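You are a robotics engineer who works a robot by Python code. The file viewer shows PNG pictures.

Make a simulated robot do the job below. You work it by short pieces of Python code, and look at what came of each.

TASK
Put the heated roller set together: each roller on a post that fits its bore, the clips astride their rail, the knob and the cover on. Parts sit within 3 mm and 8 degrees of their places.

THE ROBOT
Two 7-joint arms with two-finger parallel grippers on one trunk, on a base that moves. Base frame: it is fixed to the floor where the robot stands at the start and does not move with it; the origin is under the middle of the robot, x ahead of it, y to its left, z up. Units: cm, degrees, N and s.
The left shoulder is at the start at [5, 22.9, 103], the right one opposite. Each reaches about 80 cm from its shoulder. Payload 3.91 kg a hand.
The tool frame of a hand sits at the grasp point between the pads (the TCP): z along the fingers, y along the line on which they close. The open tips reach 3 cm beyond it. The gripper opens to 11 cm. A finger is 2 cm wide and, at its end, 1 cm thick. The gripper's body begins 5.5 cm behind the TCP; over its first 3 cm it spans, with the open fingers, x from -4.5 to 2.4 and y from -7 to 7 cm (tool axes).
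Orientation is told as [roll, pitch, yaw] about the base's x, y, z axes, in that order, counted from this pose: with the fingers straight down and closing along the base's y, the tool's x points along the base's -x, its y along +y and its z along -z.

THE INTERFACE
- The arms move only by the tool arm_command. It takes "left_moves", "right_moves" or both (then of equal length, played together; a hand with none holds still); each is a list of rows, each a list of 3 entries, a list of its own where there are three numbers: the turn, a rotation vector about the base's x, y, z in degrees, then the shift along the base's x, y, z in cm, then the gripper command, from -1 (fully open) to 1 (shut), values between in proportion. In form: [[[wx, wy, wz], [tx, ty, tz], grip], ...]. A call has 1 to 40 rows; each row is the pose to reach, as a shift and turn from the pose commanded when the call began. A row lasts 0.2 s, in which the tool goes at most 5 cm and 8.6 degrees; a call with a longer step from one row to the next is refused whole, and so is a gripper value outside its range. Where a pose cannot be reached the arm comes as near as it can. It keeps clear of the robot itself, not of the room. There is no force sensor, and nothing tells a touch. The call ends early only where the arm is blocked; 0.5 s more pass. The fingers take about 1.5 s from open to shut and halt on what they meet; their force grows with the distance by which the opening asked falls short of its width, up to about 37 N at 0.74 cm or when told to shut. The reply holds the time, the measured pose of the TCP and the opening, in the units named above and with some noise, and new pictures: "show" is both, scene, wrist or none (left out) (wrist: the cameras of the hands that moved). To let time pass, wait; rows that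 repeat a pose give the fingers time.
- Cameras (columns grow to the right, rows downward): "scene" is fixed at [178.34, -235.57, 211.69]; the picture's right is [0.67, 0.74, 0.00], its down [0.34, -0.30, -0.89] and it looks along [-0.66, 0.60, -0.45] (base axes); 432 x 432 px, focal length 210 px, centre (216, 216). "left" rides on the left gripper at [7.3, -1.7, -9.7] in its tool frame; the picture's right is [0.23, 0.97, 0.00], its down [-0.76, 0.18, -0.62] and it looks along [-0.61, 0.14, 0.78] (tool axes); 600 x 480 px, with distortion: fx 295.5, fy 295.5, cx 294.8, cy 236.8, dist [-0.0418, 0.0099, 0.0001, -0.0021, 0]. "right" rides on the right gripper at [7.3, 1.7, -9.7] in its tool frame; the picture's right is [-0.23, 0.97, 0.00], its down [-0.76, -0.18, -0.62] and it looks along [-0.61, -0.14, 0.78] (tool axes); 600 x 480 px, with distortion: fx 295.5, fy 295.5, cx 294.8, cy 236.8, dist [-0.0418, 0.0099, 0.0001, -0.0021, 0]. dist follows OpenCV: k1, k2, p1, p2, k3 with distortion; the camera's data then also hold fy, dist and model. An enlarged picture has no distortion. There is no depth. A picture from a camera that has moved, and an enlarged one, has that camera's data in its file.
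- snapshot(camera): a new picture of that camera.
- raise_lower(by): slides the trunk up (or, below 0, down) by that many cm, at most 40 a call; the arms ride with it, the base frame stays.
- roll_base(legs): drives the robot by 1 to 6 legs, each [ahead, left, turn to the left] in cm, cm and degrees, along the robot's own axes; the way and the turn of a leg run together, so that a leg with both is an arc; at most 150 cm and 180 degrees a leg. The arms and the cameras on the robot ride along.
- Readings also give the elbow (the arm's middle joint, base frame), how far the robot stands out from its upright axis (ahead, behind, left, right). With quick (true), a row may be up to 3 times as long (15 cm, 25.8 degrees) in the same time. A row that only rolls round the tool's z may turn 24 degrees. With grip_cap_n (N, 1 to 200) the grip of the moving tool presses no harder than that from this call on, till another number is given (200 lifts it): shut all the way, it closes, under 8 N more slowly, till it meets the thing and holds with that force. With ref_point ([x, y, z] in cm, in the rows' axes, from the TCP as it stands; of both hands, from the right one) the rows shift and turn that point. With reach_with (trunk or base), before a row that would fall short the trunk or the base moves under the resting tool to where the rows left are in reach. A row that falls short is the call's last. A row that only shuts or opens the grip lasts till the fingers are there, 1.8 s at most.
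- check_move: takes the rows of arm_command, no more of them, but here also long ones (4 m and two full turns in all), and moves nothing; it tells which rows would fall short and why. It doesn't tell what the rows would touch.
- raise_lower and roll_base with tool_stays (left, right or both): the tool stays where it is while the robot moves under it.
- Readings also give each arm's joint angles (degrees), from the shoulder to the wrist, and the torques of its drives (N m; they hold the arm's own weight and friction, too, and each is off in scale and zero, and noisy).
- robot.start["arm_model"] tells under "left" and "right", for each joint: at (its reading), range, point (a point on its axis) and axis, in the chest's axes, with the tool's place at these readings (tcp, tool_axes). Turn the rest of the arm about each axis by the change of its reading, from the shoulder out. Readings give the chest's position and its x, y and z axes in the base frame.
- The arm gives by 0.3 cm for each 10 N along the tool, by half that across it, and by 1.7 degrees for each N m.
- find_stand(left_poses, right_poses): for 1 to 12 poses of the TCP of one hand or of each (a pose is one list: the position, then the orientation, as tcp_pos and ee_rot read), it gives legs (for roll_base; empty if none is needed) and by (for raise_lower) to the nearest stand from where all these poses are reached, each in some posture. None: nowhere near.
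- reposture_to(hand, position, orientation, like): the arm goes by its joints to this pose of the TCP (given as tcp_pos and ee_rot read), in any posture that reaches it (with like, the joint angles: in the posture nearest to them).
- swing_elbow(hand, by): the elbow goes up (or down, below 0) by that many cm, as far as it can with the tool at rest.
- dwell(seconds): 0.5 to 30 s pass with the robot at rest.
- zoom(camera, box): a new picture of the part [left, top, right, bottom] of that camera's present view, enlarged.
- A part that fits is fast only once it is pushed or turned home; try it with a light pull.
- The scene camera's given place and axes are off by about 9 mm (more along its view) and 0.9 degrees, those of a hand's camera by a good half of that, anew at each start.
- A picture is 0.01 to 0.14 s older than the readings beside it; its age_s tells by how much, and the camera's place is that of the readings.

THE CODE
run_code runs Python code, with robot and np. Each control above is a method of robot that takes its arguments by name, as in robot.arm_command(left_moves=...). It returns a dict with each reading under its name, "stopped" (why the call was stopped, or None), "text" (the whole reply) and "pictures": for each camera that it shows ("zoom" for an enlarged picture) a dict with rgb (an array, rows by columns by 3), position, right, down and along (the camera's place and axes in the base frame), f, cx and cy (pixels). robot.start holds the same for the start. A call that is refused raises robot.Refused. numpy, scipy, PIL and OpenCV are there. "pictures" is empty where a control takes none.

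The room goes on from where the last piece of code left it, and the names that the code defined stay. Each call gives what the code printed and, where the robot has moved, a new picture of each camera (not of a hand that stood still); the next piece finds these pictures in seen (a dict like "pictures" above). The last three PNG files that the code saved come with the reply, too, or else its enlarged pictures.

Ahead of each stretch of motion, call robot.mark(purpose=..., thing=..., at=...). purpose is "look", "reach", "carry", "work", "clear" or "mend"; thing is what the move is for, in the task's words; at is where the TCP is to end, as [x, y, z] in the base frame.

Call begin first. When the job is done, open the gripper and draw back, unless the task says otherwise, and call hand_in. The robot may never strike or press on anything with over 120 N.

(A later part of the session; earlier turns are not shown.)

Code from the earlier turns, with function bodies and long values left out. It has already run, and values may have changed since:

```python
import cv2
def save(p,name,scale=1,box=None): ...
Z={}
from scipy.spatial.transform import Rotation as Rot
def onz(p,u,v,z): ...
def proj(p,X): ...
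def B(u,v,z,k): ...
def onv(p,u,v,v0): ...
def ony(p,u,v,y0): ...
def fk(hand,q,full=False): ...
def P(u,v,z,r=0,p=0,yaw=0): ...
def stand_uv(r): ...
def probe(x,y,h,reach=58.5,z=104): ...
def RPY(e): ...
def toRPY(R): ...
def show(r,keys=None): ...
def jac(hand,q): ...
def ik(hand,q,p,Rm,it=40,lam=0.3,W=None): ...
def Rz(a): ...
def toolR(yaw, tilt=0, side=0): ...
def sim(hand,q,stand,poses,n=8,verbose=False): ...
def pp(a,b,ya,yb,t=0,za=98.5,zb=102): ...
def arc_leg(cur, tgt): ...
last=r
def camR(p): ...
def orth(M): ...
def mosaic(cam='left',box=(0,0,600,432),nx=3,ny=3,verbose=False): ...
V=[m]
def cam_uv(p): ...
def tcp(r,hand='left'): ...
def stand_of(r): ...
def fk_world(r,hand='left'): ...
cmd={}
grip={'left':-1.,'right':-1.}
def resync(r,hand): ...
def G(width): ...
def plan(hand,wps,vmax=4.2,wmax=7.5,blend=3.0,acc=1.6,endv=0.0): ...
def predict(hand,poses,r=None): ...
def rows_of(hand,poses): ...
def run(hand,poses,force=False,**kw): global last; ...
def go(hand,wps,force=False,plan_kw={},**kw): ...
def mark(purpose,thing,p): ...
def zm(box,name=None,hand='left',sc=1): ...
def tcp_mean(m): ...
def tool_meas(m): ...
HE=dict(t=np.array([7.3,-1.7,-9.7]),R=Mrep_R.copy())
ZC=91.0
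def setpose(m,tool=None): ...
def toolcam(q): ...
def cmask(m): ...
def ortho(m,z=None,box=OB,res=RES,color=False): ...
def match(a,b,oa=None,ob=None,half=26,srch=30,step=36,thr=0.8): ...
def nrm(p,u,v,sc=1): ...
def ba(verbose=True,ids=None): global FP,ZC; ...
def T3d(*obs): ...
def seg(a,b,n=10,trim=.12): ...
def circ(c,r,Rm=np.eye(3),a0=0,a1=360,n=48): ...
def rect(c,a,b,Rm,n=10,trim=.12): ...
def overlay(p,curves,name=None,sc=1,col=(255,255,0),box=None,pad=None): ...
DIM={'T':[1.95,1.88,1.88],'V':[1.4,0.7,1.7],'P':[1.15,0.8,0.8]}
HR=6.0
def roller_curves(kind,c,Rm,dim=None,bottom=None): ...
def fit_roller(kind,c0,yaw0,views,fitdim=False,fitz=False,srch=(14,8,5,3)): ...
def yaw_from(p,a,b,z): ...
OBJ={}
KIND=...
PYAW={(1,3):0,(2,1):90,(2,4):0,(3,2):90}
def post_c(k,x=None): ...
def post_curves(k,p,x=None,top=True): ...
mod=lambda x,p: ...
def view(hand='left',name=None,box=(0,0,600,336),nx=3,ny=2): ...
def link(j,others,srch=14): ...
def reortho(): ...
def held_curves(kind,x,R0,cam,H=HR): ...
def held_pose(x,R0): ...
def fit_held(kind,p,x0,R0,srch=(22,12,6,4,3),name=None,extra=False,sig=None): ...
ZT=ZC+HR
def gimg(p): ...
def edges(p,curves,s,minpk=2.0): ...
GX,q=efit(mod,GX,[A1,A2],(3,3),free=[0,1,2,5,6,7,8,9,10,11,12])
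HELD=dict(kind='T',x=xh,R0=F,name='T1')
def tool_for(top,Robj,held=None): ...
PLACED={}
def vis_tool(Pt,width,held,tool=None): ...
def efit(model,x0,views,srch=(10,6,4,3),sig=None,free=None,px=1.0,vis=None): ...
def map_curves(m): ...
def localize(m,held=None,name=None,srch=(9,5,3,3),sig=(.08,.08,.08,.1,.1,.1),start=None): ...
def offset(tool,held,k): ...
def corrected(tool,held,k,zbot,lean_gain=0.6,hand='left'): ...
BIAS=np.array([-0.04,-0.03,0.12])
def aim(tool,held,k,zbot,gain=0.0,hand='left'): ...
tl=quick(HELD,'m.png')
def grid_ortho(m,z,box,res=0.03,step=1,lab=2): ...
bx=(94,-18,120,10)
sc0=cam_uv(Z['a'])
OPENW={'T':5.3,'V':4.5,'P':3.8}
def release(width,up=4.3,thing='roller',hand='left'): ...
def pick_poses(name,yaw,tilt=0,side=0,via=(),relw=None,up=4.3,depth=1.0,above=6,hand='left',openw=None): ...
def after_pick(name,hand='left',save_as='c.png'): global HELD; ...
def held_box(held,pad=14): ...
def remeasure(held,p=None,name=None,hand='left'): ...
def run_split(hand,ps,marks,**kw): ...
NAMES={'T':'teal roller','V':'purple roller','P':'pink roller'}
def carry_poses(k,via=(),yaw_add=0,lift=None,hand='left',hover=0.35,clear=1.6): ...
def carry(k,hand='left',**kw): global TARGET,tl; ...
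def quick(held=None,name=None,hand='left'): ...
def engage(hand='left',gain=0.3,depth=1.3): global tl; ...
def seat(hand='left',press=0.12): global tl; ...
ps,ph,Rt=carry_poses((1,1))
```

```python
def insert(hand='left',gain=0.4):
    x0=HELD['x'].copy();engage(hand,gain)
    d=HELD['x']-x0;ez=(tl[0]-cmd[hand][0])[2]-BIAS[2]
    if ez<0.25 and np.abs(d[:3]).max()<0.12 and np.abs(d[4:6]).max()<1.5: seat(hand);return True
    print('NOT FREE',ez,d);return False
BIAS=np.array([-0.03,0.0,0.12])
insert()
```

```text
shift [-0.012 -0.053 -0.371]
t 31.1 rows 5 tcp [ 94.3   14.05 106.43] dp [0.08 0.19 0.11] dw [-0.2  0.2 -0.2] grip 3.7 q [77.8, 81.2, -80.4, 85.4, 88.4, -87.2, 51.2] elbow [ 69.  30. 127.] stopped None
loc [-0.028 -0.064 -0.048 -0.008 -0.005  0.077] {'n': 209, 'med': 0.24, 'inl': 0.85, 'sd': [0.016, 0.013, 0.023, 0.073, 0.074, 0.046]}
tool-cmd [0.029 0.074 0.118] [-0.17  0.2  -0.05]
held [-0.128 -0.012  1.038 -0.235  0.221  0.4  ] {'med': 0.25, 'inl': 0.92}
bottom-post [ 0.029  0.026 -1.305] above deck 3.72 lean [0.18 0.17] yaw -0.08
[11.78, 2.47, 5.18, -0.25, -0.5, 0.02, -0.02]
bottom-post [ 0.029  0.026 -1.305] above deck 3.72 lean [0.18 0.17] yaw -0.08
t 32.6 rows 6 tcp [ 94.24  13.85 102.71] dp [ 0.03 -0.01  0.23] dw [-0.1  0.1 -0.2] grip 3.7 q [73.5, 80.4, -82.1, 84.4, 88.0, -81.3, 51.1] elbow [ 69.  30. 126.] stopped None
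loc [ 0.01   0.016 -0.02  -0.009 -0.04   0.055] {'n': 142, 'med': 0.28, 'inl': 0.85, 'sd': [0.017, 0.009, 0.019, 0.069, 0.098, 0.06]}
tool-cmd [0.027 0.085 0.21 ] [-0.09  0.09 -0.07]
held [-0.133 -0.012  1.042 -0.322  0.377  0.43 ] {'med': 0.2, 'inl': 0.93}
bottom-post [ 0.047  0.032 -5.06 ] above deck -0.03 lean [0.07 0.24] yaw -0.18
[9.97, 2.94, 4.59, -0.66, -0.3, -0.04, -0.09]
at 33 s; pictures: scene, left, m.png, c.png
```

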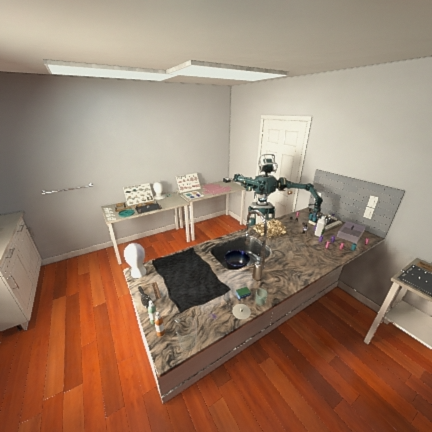

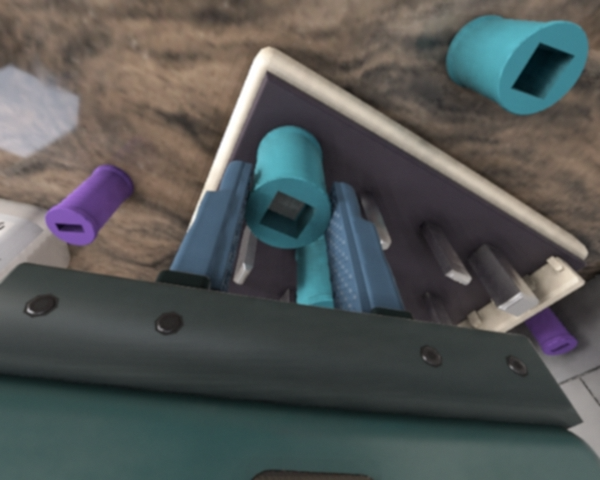

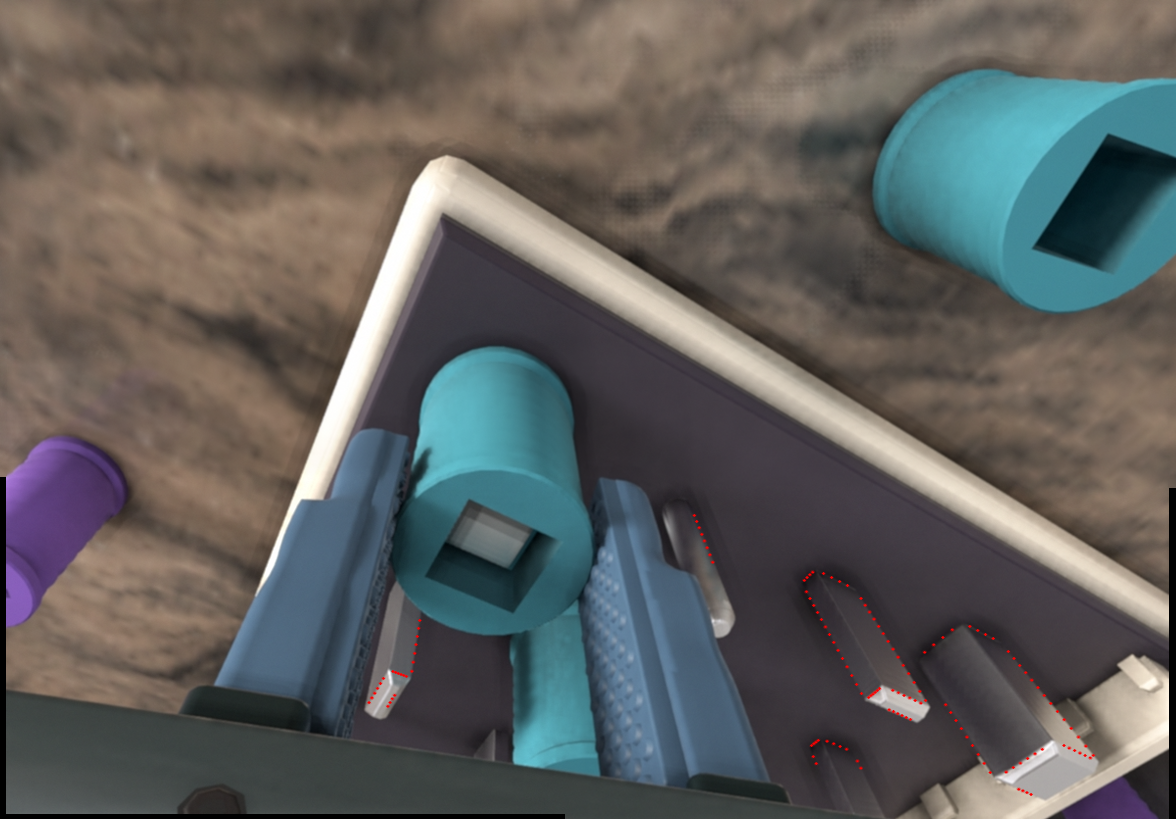

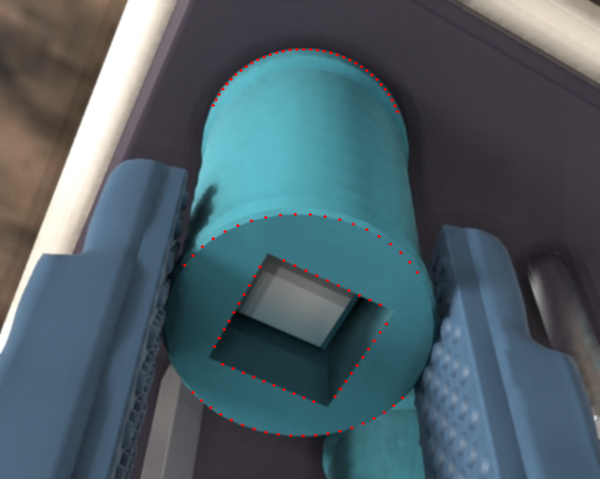

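```python
def pick_poses(name,yaw,tilt=0,side=0,via=(),relw=None,up=4.3,above=6,hand='left',openw=None,below=1.0):
    o=OBJ[name];kind=name[0];Rg=toolR(yaw,tilt,side);pg=np.array([o[0],o[1],ZT-below])-2*Rg[:,2]-BIAS*[1,1,.5]
    p0,R0=cmd[hand];g0=grip[hand];pre=[];wps=[]
    if relw is not None:
        pre=[(p0.copy(),R0,G(relw))];grip[hand]=G(relw);wps=[(p0+[0,0,up],R0,G(relw),3)]
    ow=G(openw or OPENW[kind])
    wps+=[(np.array(v[0],float),v[1],ow) for v in via]+[(pg+[0,0,above],Rg,ow),(pg+[0,0,1],Rg,ow,2.5),(pg,Rg,ow,.6)]
    ps=pre+plan(hand,wps,blend=2.0);grip[hand]=g0
    return ps+[(pg,Rg,1.0)],pg,Rg
PLACED[(1,1)]='T'
for n,vs in dict(V2=[V[4],V[-3]],V1=[V[4],V[-3]],T3=[V[-3],V[-1]]).items():
    x,q=fit_roller(n[0],OBJ[n][:3],OBJ[n][3],vs,srch=(8,5,3));print(n,OBJ[n].round(2),x[:4].round(2),q['med'],q['inl']);OBJ[n]=x[:4]
ps,pg,Rg=pick_poses('V2',-8,12,relw=4.6,via=[([99.5,8,106.8],toolR(2,7))])
print(predict('left',ps));print(np.round([p[0] for p in ps],1))
run_split('left',ps,[(0,'clear','teal roller'),(1,'reach','purple roller')])
after_pick('V2')
```

```text
V2 [104.39   3.44  97.45  23.96] [104.36   3.45  97.45  23.94] 0.27 0.88
V1 [98.29 45.78 97.45 88.86] [98.27 45.76 97.45 88.98] 0.44 0.86
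T3 [84.53 21.71 97.45 14.16] [84.52 21.72 97.45 14.33] 0.43 0.83
{'err': np.float64(0.0), 'elbow_v': np.float64(29.9), 'elbow_z': np.float64(122.6), 'margin': array([ 91.,  66.,  65.,  58.,  76.,  28., 120.]), 'q': array([ 71.9,  57.9, -81.5,  62.6,  78.6, -69. ,  30.2]), 'n': 13}
[[ 94.2  13.9 102.5]
 [ 94.2  13.9 103.6]
 [ 94.3  13.7 105.8]
 [ 95.7  12.2 106.8]
 [ 98.2   9.5 106.8]
 [100.7   6.8 106.2]
 [103.    4.5 104.8]
 [103.9   3.6 103.2]
 [104.    3.5 101. ]
 [104.    3.5  99.5]
 [104.    3.5  98.9]
 [104.    3.5  98.3]
 [104.    3.5  98.3]]
t 33.3 rows 1 tcp [ 94.26  14.13 102.59] dp [0.05 0.28 0.11] dw [-0.2  0.2 -0.2] grip 4.6 q [73.4, 80.4, -82.1, 84.2, 88.0, -81.2, 51.0] elbow [ 69.  30. 126.] stopped None
t 36.9 rows 12 tcp [103.73   3.54  98.47] dp [-0.24  0.03  0.13] dw [-0.2 -0.1 -0.1] grip 2.84 q [69.8, 58.0, -78.7, 62.9, 77.3, -69.3, 30.0] elbow [ 75.  20. 123.] stopped None
expected [-0.424  0.024  1.18 ]
held [-0.339 -0.013  1.086  0.074  0.027  0.333] {'med': 0.26, 'inl': 0.88}
top in room [104.25   3.43  97.52] lean [ 0.33 -0.02]
at 37 s; pictures: scene, left, c.png
```

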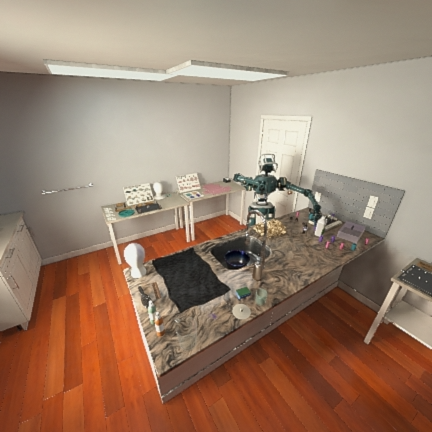

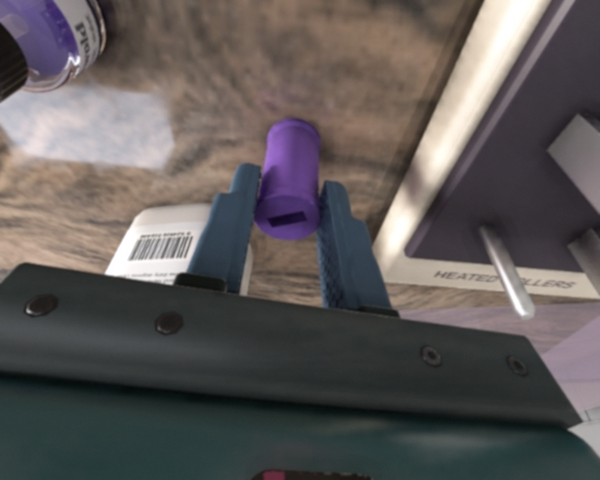

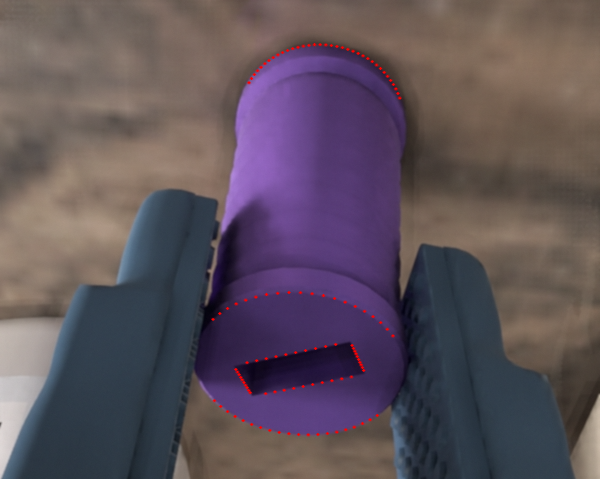

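```python
ps,ph,Rt=carry_poses((1,3),clear=2.0);print(predict('left',ps),toRPY(Rt));print(np.round([p[0] for p in ps],1))
carry((1,3),clear=2.0)
```

```text
{'err': np.float64(0.01), 'elbow_v': np.float64(35.3), 'elbow_z': np.float64(123.0), 'margin': array([ 89.,  49.,  67.,  59.,  68.,  32., 142.]), 'q': array([ 72.9,  98.3, -79.5,  84.7,  96.2, -71.8, -14.1]), 'n': 14} [ -0.14328823 -12.37854175 -31.97043337]
[[104.    3.5  99.6]
 [104.    3.5 102.4]
 [104.    3.5 106.5]
 [103.5   4.6 109.5]
 [101.9   7.9 109.9]
 [100.2  11.7 109.9]
 [ 98.5  15.5 109.9]
 [ 96.7  19.2 109.9]
 [ 95.1  22.7 109.9]
 [ 94.1  24.8 109.9]
 [ 93.9  25.3 109.6]
 [ 93.9  25.4 109.1]
 [ 93.9  25.4 108.5]
 [ 93.9  25.4 107.9]]
t 40.6 rows 14 tcp [ 93.87  25.34 108.02] dp [ 0.02 -0.08  0.1 ] dw [0.  0.3 0.1] grip 2.84 q [70.5, 98.5, -76.7, 84.9, 96.5, -72.5, -13.9] elbow [ 61.  35. 130.] stopped None
loc [ 0.075  0.01   0.013 -0.006  0.092  0.008] {'n': 236, 'med': 0.4, 'inl': 0.74, 'sd': [0.014, 0.014, 0.016, 0.063, 0.094, 0.04]}
tool-cmd [0.025 0.058 0.115] [0.04 0.3  0.06]
held [-0.345 -0.012  1.095  0.106  0.101  0.315] {'med': 0.22, 'inl': 0.93}
bottom-post [0.023 0.054 0.334] above deck 5.36 lean [0.33 0.03] yaw 0.08
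at 41 s; pictures: scene, left, m.png, c.png
```

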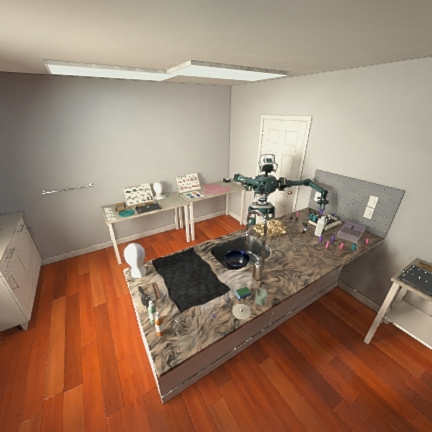

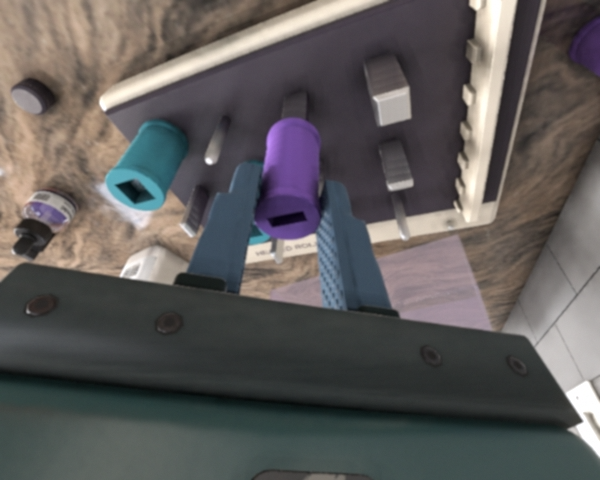

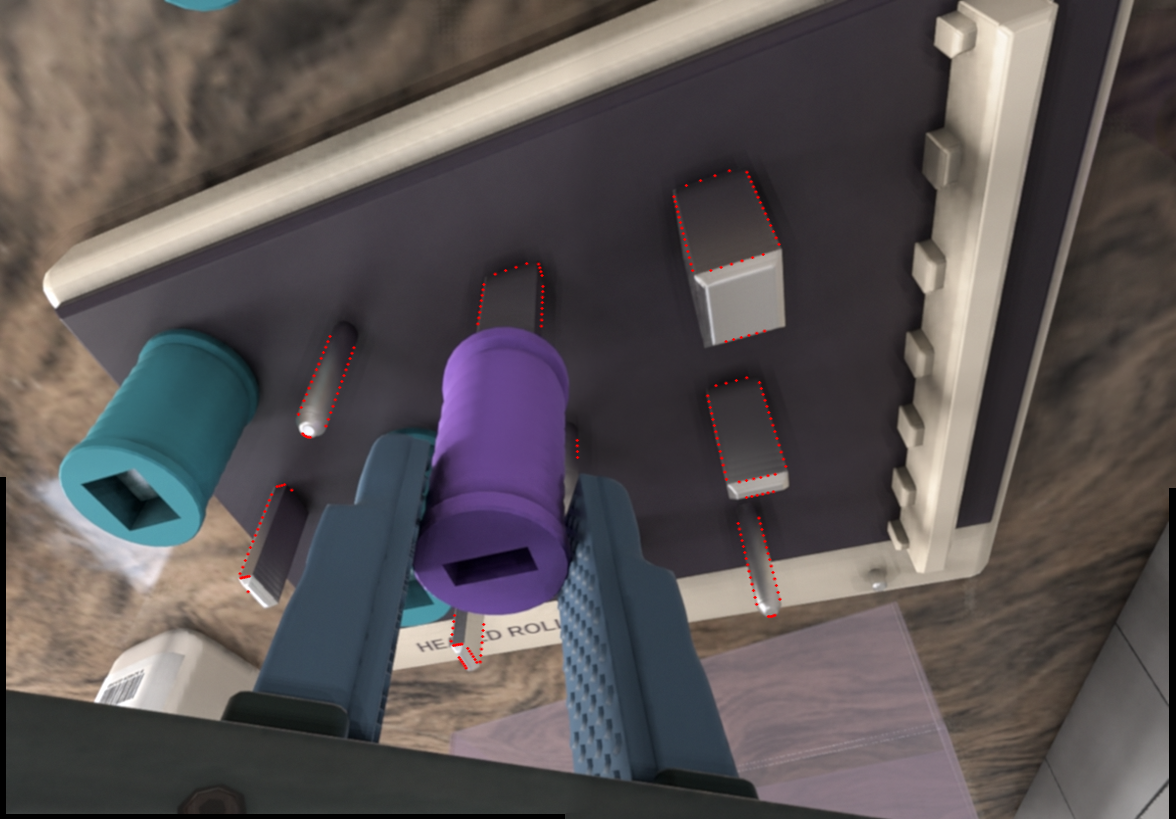

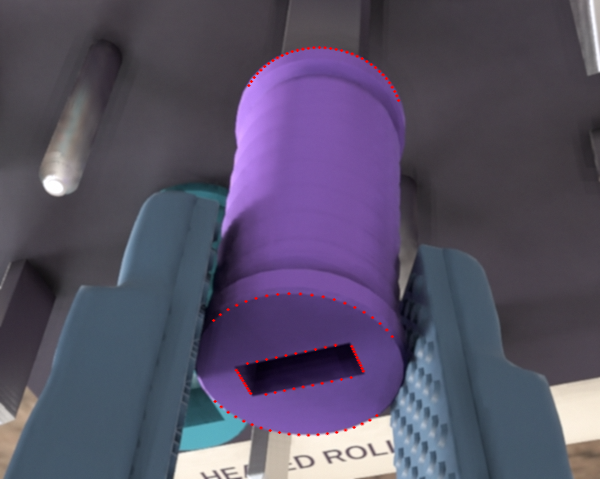

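```python
def addzoom(m,box,name=None,sc=1,hand='left'):
    z=zm(box,name,hand,sc);m.setdefault('z',[]).append(z);setpose(m);return z
mV2=V[-1]
zp1=addzoom(mV2,[415,180,505,240],'d.png',1.5)
zr1=addzoom(mV2,[430,0,560,110]);zr2=addzoom(mV2,[420,100,540,230])
BIAS=np.array([0.0,0.03,0.12])
insert()
```

```text
shift [-0.047 -0.039 -0.34 ]
t 42.0 rows 5 tcp [ 93.79  25.36 106.22] dp [-0.02 -0.03 -0.06] dw [-0.1  0.3  0.1] grip 2.84 q [69.1, 98.0, -78.5, 84.7, 97.0, -69.3, -14.0] elbow [ 62.  35. 129.] stopped None
loc [0.103 0.035 0.024 0.087 0.138 0.012] {'n': 222, 'med': 0.41, 'inl': 0.76, 'sd': [0.011, 0.013, 0.017, 0.072, 0.091, 0.042]}
tool-cmd [ 0.087 -0.003  0.013] [0.01 0.4  0.06]
held [-0.346 -0.012  1.096  0.126  0.109  0.321] {'med': 0.23, 'inl': 0.95}
bottom-post [ 0.029 -0.044 -1.409] above deck 3.62 lean [ 0.4  -0.01] yaw 0.08
[6.65, 3.63, 5.63, -0.23, 0.08, 0.49, -0.06]
bottom-post [ 0.029 -0.044 -1.409] above deck 3.62 lean [ 0.4  -0.01] yaw 0.08
t 43.6 rows 6 tcp [ 93.71  25.42 102.68] dp [-0.1   0.04  0.14] dw [-0.1  0.   0.1] grip 2.84 q [66.0, 97.0, -82.2, 83.9, 98.1, -62.4, -14.7] elbow [ 62.  35. 129.] stopped None
loc [ 0.111  0.004  0.025 -0.005  0.07   0.004] {'n': 147, 'med': 0.39, 'inl': 0.78, 'sd': [0.011, 0.008, 0.018, 0.077, 0.085, 0.051]}
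tool-cmd [-0.033  0.043  0.138] [-0.12  0.08  0.08]
held [-0.354 -0.01   1.108  0.032  0.278  0.197] {'med': 0.21, 'inl': 0.99}
bottom-post [-0.039 -0.039 -5.031] above deck -0.00 lean [0.07 0.33] yaw -0.03
[5.89, 3.9, 4.69, -0.37, 0.11, 0.0, -0.02]
at 44 s; pictures: scene, left, d.png, m.png, c.png
```

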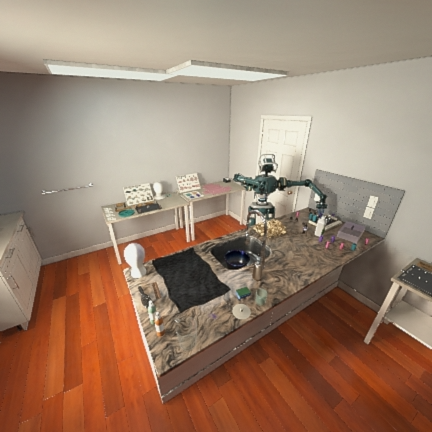

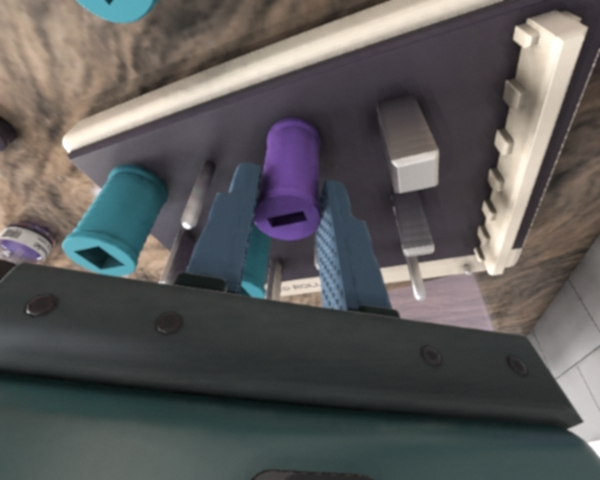

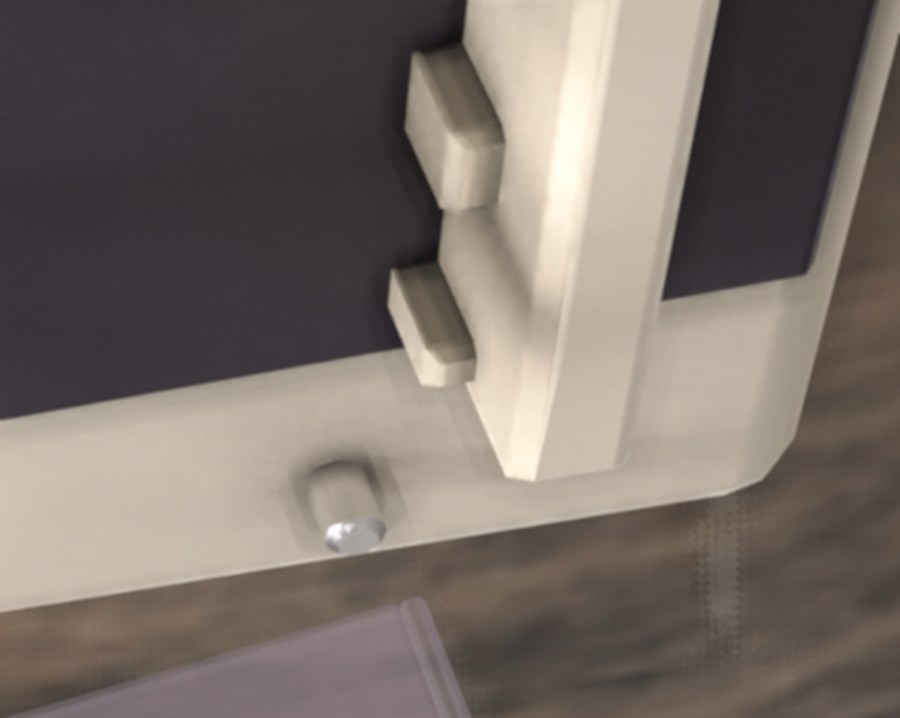

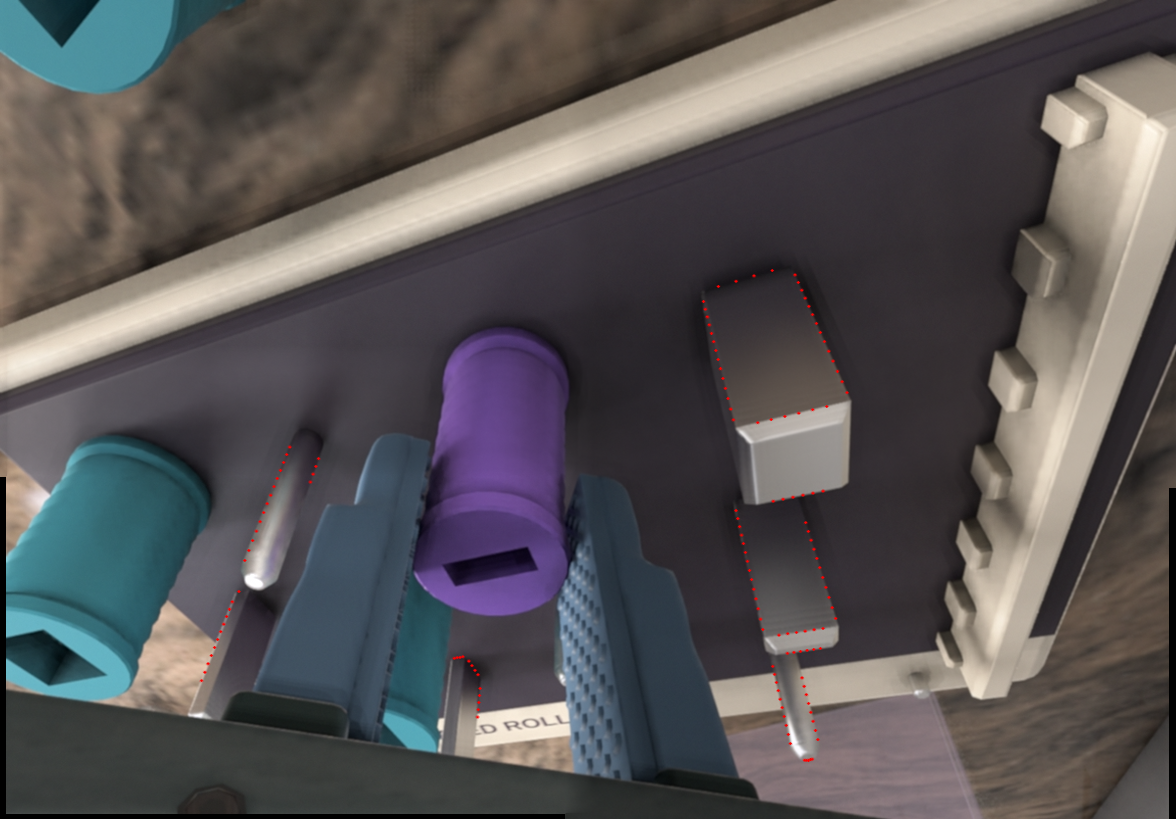

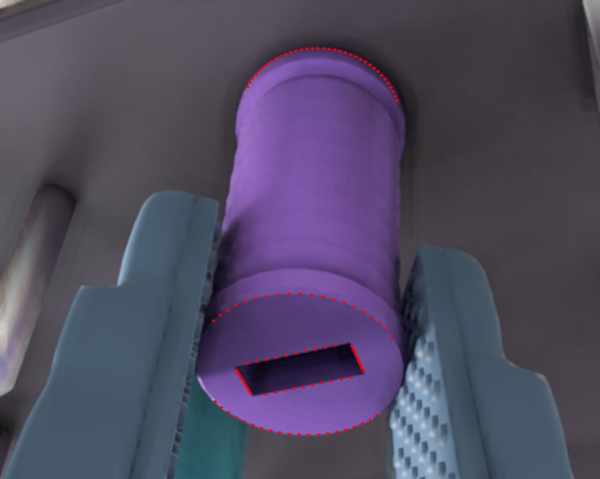

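```python
PLACED[(1,3)]='V'
ps,pg,Rg=pick_poses('T3',-15,0,relw=3.8,via=[([88,23,106.8],toolR(-22,4))])
print(predict('left',ps));print(np.round([p[0] for p in ps],1))
run_split('left',ps,[(0,'clear','purple roller'),(1,'reach','teal roller')])
after_pick('T3')
ps,ph,Rt=carry_poses((1,4),yaw_add=90,clear=2.0);print(predict('left',ps),toRPY(Rt));print(np.round([p[0] for p in ps],1))
```

```text
{'err': np.float64(0.01), 'elbow_v': np.float64(36.3), 'elbow_z': np.float64(129.1), 'margin': array([102.,  44.,  61.,  39.,  66.,  39., 152.]), 'q': array([ 61.6, 100. , -86.1, 102.5,  89.6, -65.4,  19.8]), 'n': 12}
[[ 93.8  25.4 102.5]
 [ 93.8  25.4 103.7]
 [ 93.6  25.3 106. ]
 [ 91.7  24.5 106.8]
 [ 88.6  23.3 106.7]
 [ 85.8  22.2 105.2]
 [ 84.6  21.7 103.3]
 [ 84.5  21.7 101.1]
 [ 84.5  21.7  99.5]
 [ 84.5  21.7  98.9]
 [ 84.5  21.7  98.4]
 [ 84.5  21.7  98.4]]
t 44.2 rows 1 tcp [ 93.7   25.41 102.66] dp [-0.11  0.03  0.12] dw [-0.1  0.1  0.1] grip 3.75 q [66.0, 97.0, -82.2, 83.9, 98.1, -62.4, -14.6] elbow [ 62.  35. 129.] stopped None
t 47.4 rows 11 tcp [84.6  21.63 98.53] dp [ 0.07 -0.06  0.14] dw [-0.1  0.  -0.1] grip 3.69 q [60.8, 100.4, -84.6, 102.6, 90.1, -66.0, 19.4] elbow [ 61.  36. 130.] stopped None
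expected [0.05  0.027 1.162]
held [ 0.053 -0.011  1.138 -0.321  0.364  0.093] {'med': 0.29, 'inl': 0.88}
top in room [84.51 21.68 97.47] lean [0.18 0.33]
{'err': np.float64(0.01), 'elbow_v': np.float64(36.6), 'elbow_z': np.float64(128.1), 'margin': array([102.,  42.,  64.,  38.,  69.,  23., 101.]), 'q': array([ 66.4,  91.8, -68.8,  69.1,  91.4, -88.2,  70.5]), 'n': 19} [ 0.28633604 -0.07215433 61.02375175]
[[ 84.5  21.7  99.6]
 [ 84.5  21.7 102.3]
 [ 84.5  21.7 106.2]
 [ 84.7  21.9 109.4]
 [ 85.5  22.6 110.1]
 [ 86.4  23.4 110.1]
 [ 87.3  24.3 110.1]
 [ 88.3  25.1 110.1]
 [ 89.2  26.  110.1]
 [ 90.1  26.9 110.1]
 [ 91.   27.7 110.1]
 [ 92.   28.6 110.1]
 [ 92.9  29.4 110.1]
 [ 93.7  30.2 110.1]
 [ 94.2  30.6 110. ]
 [ 94.3  30.7 109.7]
 [ 94.3  30.7 109.2]
 [ 94.3  30.7 108.6]
 [ 94.3  30.7 108.1]]
at 47 s; pictures: scene, left, c.png
```

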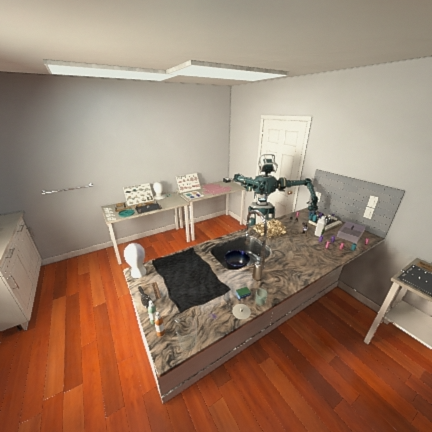

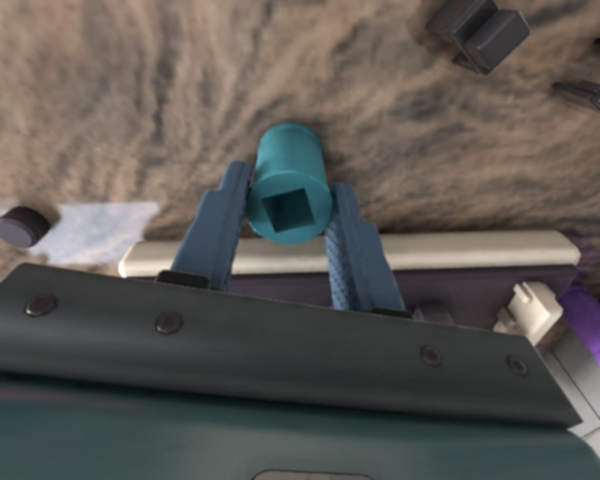

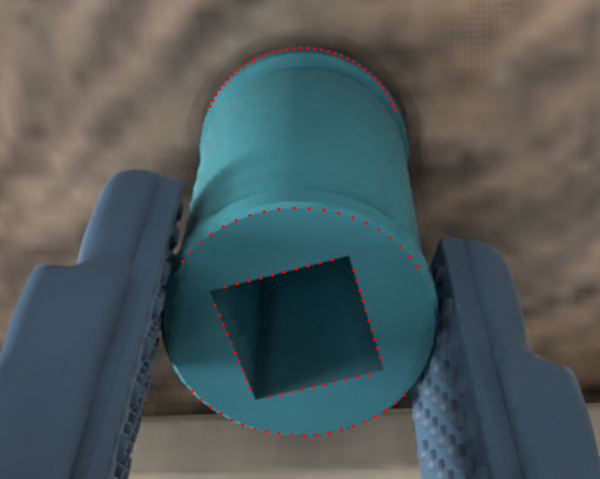

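```python
def slerp(Ra,Rb,f): return Rot.from_rotvec(Rot.from_matrix(Rb@Ra.T).as_rotvec()*f).as_matrix()@Ra
def carry_poses(k,via=(),yaw_add=0,lift=None,hand='left',hover=0.35,clear=2.0,rf=0.0):
    held=HELD;c,Rr=held_pose(held['x'],held['R0']);Robj=Rz(GX[2]+PYAW.get(k,0)+yaw_add);Rt=Robj@Rr.T
    ph=post_c(k)+[0,0,GX[6]+hover]-Rt@(c-Rr[:,2]*HR)-BIAS;p0,R0=cmd[hand];zc=ph[2]+clear
    wps=([(p0+[0,0,2],R0)] if rf else [])+[([p0[0],p0[1],lift or zc],slerp(R0,Rt,rf))]+[(np.array(v[0],float),v[1]) for v in via]+[([ph[0],ph[1],zc],Rt),(ph,Rt,None,.6)]
    return plan(hand,wps,blend=3.0),ph,Rt
carry((1,4),yaw_add=90,rf=.3)
```

```text
t 51.8 rows 16 tcp [ 94.29  30.8  108.04] dp [-0.01  0.07 -0.03] dw [-0.1 -0.  -0. ] grip 3.7 q [62.2, 91.9, -65.2, 68.9, 91.9, -87.6, 70.1] elbow [ 64.  34. 128.] stopped None
loc [ 0.084 -0.021 -0.042  0.024 -0.081 -0.012] {'n': 150, 'med': 0.31, 'inl': 0.87, 'sd': [0.035, 0.019, 0.028, 0.095, 0.201, 0.064]}
tool-cmd [ 0.124  0.068 -0.093] [-0.13 -0.14 -0.13]
held [ 0.053 -0.011  1.133 -0.183 -0.147  0.376] {'med': 0.27, 'inl': 0.91}
bottom-post [0.08  0.022 0.142] above deck 5.17 lean [0.44 0.13] yaw 0.01
at 52 s; pictures: scene, left, m.png, c.png
```

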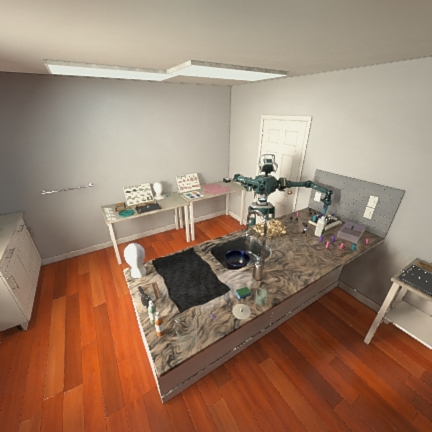

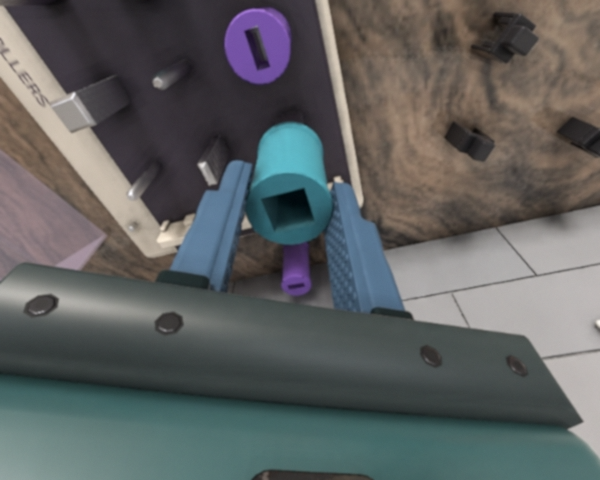

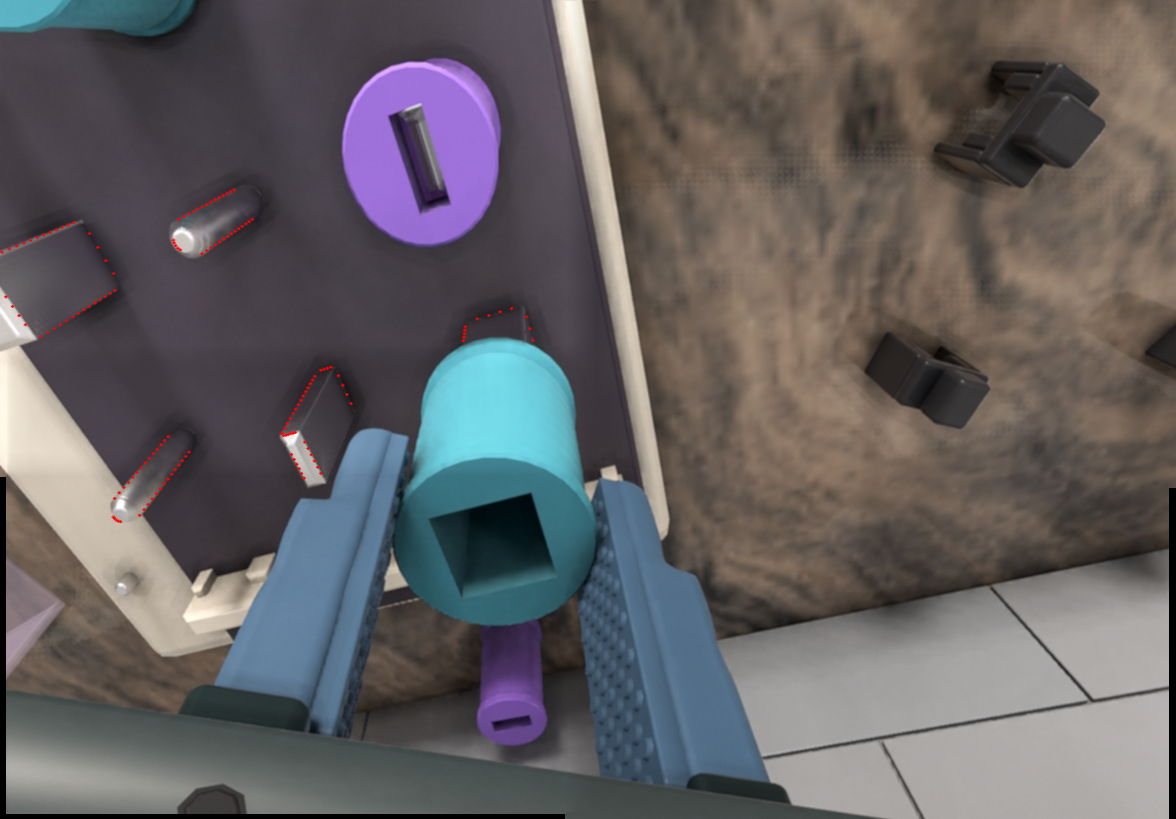

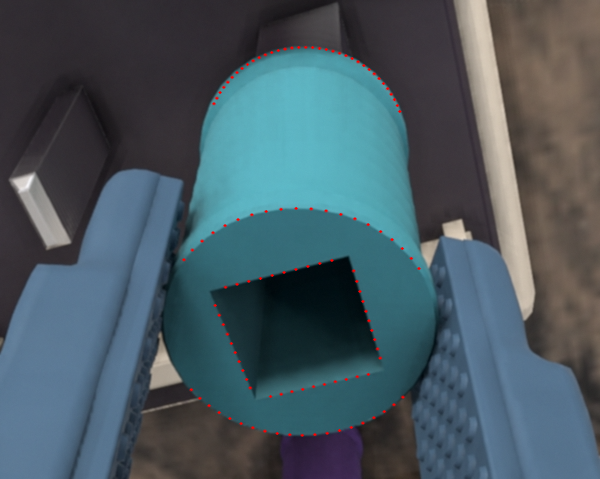

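```python
mT3=V[-1]
zp2=addzoom(mT3,[95,185,195,265],'d.png',1.5)
zc45=addzoom(mT3,[430,0,560,175]);zc5=addzoom(mT3,[462,2,552,74]);zc4=addzoom(mT3,[430,108,510,172]);zc3=addzoom(mT3,[535,105,600,165])
insert()
```

```text
shift [-0.061 -0.015 -0.27 ]
t 53.2 rows 5 tcp [ 94.19  30.69 106.54] dp [-0.04 -0.02  0.04] dw [-0.1  0.1 -0.1] grip 3.7 q [60.7, 92.3, -66.7, 69.6, 92.9, -84.4, 70.3] elbow [ 64.  34. 128.] stopped None
loc [ 0.116 -0.005 -0.024  0.123 -0.025  0.005] {'n': 128, 'med': 0.32, 'inl': 0.87, 'sd': [0.02, 0.024, 0.029, 0.146, 0.104, 0.06]}
tool-cmd [0.092 0.084 0.055] [ 0.11  0.02 -0.08]
held [ 0.057 -0.011  1.127 -0.226  0.022  0.445] {'med': 0.24, 'inl': 0.93}
bottom-post [ 0.05   0.033 -1.273] above deck 3.76 lean [-0.09  0.04] yaw -0.12
[7.54, 5.32, 5.0, -0.14, 0.05, 0.18, -0.03]
bottom-post [ 0.05   0.033 -1.273] above deck 3.76 lean [-0.09  0.04] yaw -0.12
t 54.5 rows 6 tcp [ 94.28  30.75 102.75] dp [0.04 0.03 0.12] dw [-0.1  0.1 -0.1] grip 3.7 q [57.0, 91.2, -70.0, 68.6, 95.2, -77.8, 69.9] elbow [ 65.  33. 128.] stopped None
loc [ 0.009 -0.033  0.022  0.018  0.017  0.056] {'n': 96, 'med': 0.46, 'inl': 0.85, 'sd': [0.018, 0.015, 0.029, 0.092, 0.099, 0.089]}
tool-cmd [0.022 0.093 0.155] [-0.02  0.07 -0.02]
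held [ 0.056 -0.01   1.127 -0.186 -0.11   0.384] {'med': 0.22, 'inl': 0.92}
bottom-post [-0.035  0.039 -5.05 ] above deck -0.02 lean [0.04 0.05] yaw -0.02
[7.33, 5.65, 4.58, -0.56, 0.08, 0.08, -0.07]
at 54 s; pictures: scene, left, d.png, m.png, c.png
```

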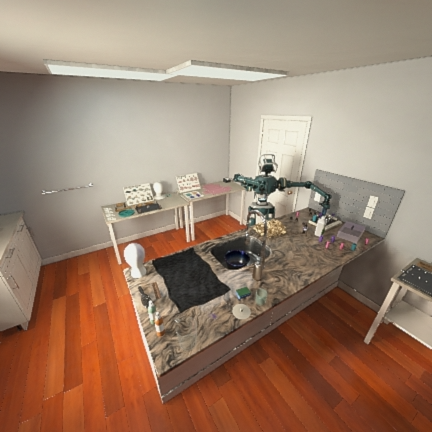

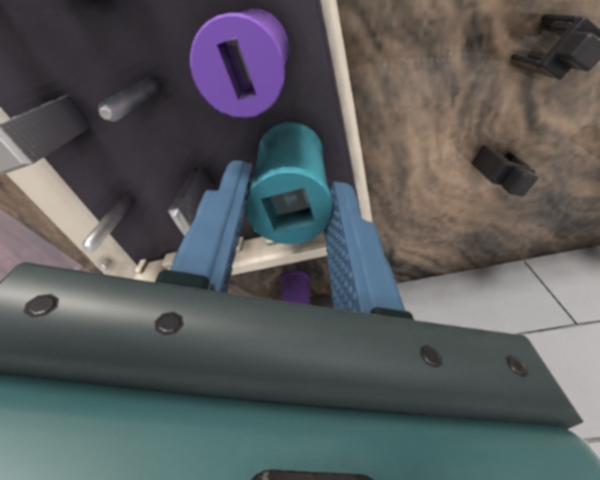

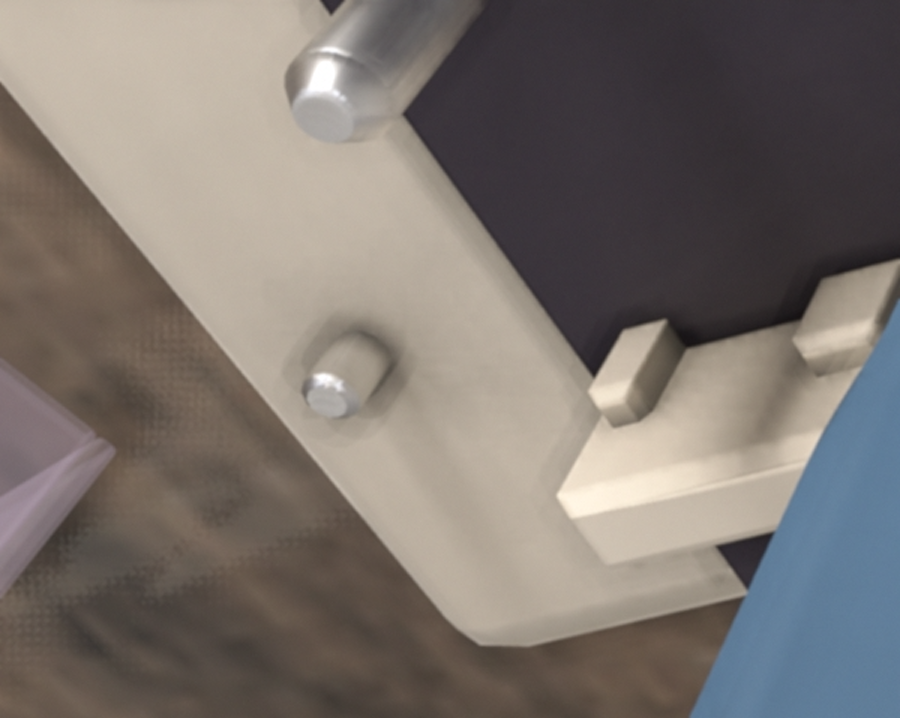

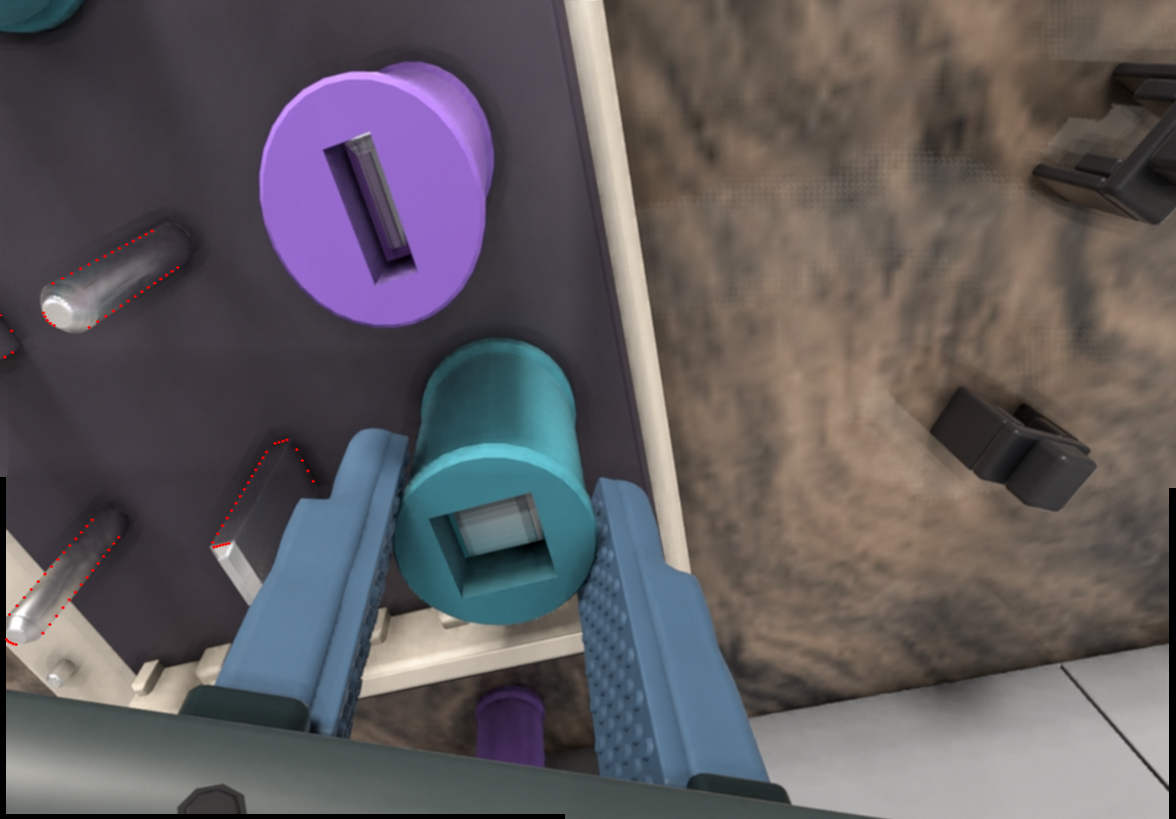

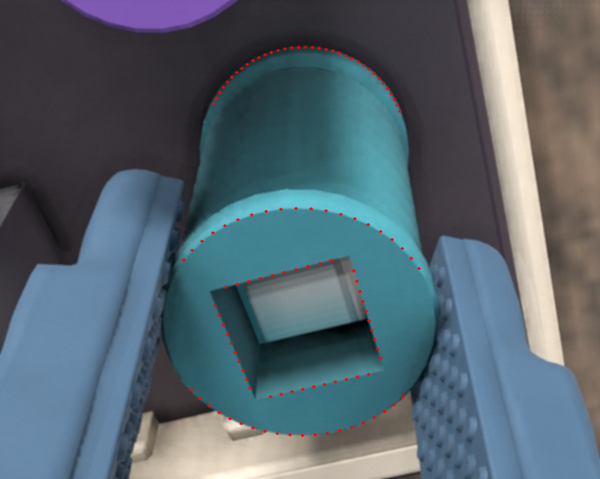

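```python
PLACED[(1,4)]='T'
def boxpts(x,y,z,d=0.7):
    g=[np.linspace(a,b,max(2,int(np.ceil((b-a)/d))+1)) for a,b in(x,y,z)];P_=np.stack(np.meshgrid(*g,indexing='ij'),-1)
    m=np.zeros(P_.shape[:3],bool);m[[0,-1]]=1;m[:,[0,-1]]=1;m[:,:,[0,-1]]=1;return P_[m]
def hand_pts(width,hand='left'):
    w=width/2;sg=-1 if hand=='left' else 1
    f=np.vstack([boxpts((-1,1),(w,w+1.1),(0.3,3),.35),boxpts((-1,1),(w,w+1.8),(-5.5,.3),.5)])
    t=np.radians(np.arange(0,360,15));cyl=np.vstack([np.stack([5.5*np.cos(t),5.5*np.sin(t),0*t+z],1) for z in np.arange(-24,-12.9,1.5)])
    return dict(fingers=np.vstack([f,f*[1,-1,1]]),body=np.vstack([boxpts((-4.5,2.4),(-7,7),(-8.5,-5.5)),boxpts((-5,4),(-5.5,5.5),(-13,-8.5),1)]),wrist=cyl,camera=boxpts((5.7,10.1),(sg*1.6-2.2,sg*1.6+2.2),(-12.6,-8.2),1))
def sd_box(P_,c,h,yaw=0):
    q=np.abs((P_-c)@Rz(yaw))-h;return np.linalg.norm(np.maximum(q,0),axis=1)+np.minimum(q.max(1),0)
def sd_cyl(P_,c,r,z0,z1):
    q=np.stack([np.hypot(P_[:,0]-c[0],P_[:,1]-c[1])-r,np.abs(P_[:,2]-(z0+z1)/2)-(z1-z0)/2],1);return np.linalg.norm(np.maximum(q,0),axis=1)+np.minimum(q.max(1),0)
LOOSE={'P1','V1'};CLIPS=dict(C1=[72.9,0.0],C2=[78.9,2.7],C3=[69.8,40],C4=[80,37.3],C5=[78.4,29.8],C6=[102.2,-15.2]);ONRAIL=[]
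COVER=[np.array([133.7,26.5,ZC+4]),np.array([9.6,14.8,4]),15.]
def obstacles(skip=()):
    ob={'wall':lambda P_:49.4-P_[:,1],'counter':lambda P_:np.where((P_[:,0]>59)&(P_[:,0]<153.5),P_[:,2]-ZC,99),
        'base':lambda P_:sd_box(P_,np.array([101.2,25.2,93.2]),np.array([11.8,15.9,1.75])),'deck':lambda P_:sd_box(P_,np.array([99.8,25.25,95.3]),np.array([8.95,14.45,.4])),
        'rail':lambda P_:sd_box(P_,np.array([99.85,36.8,96.85]),np.array([8.3,.6,1.2])),
        'bottle':lambda P_:sd_box(P_,np.array([113.9,-3.3,102.3]),np.array([3.6,3.6,10.9]),12),'dropper':lambda P_:sd_cyl(P_,(98.9,-7.3),2,ZC,99.4),
        'wig':lambda P_:sd_cyl(P_,(80,-38),15,ZC,103),'outlet':lambda P_:sd_box(P_,np.array([76,49.4,111]),np.array([5,.8,8])),'switches':lambda P_:sd_box(P_,np.array([135,49.4,118]),np.array([6,1.5,15]))}
    if COVER is not None: ob['cover']=lambda P_:sd_box(P_,*COVER)
    for k in KIND: ob[k]=(lambda P_,k=k:sd_cyl(P_,post_c(k),DIM[KIND[k]][0],GX[5],GX[5]+6)) if k in PLACED else (lambda P_,k=k:sd_cyl(P_,post_c(k),{'T':1.25,'V':.85,'P':.4}[KIND[k]],GX[5],GX[6]))
    for n in LOOSE: ob[n]=lambda P_,n=n:sd_cyl(P_,OBJ[n],DIM[n[0]][0],ZC,ZT)
    for n,c in CLIPS.items(): ob[n]=lambda P_,c=c:sd_cyl(P_,c,1.6,ZC,ZC+3.9)
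    for u in ONRAIL: ob['clip%.0f'%u]=lambda P_,u=u:np.minimum(sd_box(P_,np.array([u,36.8,97.3]),np.array([.8,1.35,1.2])),sd_box(P_,np.array([u,36.8,99]),np.array([.8,.55,.6])))
    return {k:f for k,f in ob.items() if k not in skip}
def clearance(ps,hand='left',skip=(),held=None,width=None,n=4):
    ob=obstacles(skip);best={};prev=(*cmd[hand],grip[hand])
    for i,cur in enumerate(ps):
        for f in(.5,1):
            p=prev[0]*(1-f)+cur[0]*f;Rm=slerp(prev[1],cur[1],f);w=width if width is not None else max((1-prev[2])*5.5,(1-cur[2])*5.5)
            H=hand_pts(w,hand)
            if held is not None: H['held']=held
            for part,P_ in H.items():
                Wd=P_@Rm.T+p
                for k,fn in ob.items():
                    d=fn(Wd).min()
                    if d<best.get((part,k),(99,))[0]: best[part,k]=(round(float(d),2),i)
        prev=cur
    return sorted([(v,k) for k,v in best.items()],key=lambda t:t[0])[:n]
def held_pts(held=None):
    held=held or HELD;c,Rr=held_pose(held['x'],held['R0']);r=DIM[held['kind']][0]
    return np.vstack([circ(c-Rr[:,2]*h,r,Rr,n=25) for h in(0,2,4,6)])
x,q=fit_roller('V',OBJ['V1'][:3],OBJ['V1'][3],[V[4],mT3],srch=(8,5,3));print(x[:4].round(2),q);OBJ['V1']=x[:4]
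ps,pg,Rg=pick_poses('V1',89,20,relw=4.6,via=[([96.5,38,106.8],toolR(80,14))],above=5)
print(predict('left',ps));print(np.round([p[0] for p in ps],1));print(clearance(ps,skip=['V1',(1,4)],n=8))
```

```text
[98.26 45.73 97.45 89.11] {'n': 176, 'med': 0.29, 'inl': 0.89, 'sd': [0.005, 0.009, 1.434]}
{'err': np.float64(0.01), 'elbow_v': np.float64(33.7), 'elbow_z': np.float64(122.2), 'margin': array([108.,  55.,  77.,  19.,  69.,  30.,  89.]), 'q': array([ 57.9,  70.9, -66.2,  21.4,  73. , -71.9,  74.3]), 'n': 14}
[[ 94.2  30.7 102.6]
 [ 94.2  30.7 103.8]
 [ 94.3  30.8 106.1]
 [ 94.7  32.1 106.9]
 [ 95.3  34.3 106.9]
 [ 96.   36.5 106.8]
 [ 96.7  39.  106.3]
 [ 97.6  42.4 104.6]
 [ 98.1  44.6 103. ]
 [ 98.2  45.  100.9]
 [ 98.2  45.   99.4]
 [ 98.2  45.   98.8]
 [ 98.2  45.   98.3]
 [ 98.2  45.   98.3]]
[((1.45, 0), ('fingers', (2, 4))), ((1.92, 13), ('body', 'wall')), ((2.13, 13), ('camera', (2, 4))), ((2.36, 9), ('fingers', 'wall')), ((2.42, 0), ('fingers', (1, 3))), ((3.34, 0), ('fingers', 'rail')), ((3.66, 13), ('fingers', 'counter')), ((3.71, 0), ('fingers', (2, 3)))]
at 54 s; pictures: none, as the robot has not moved
```

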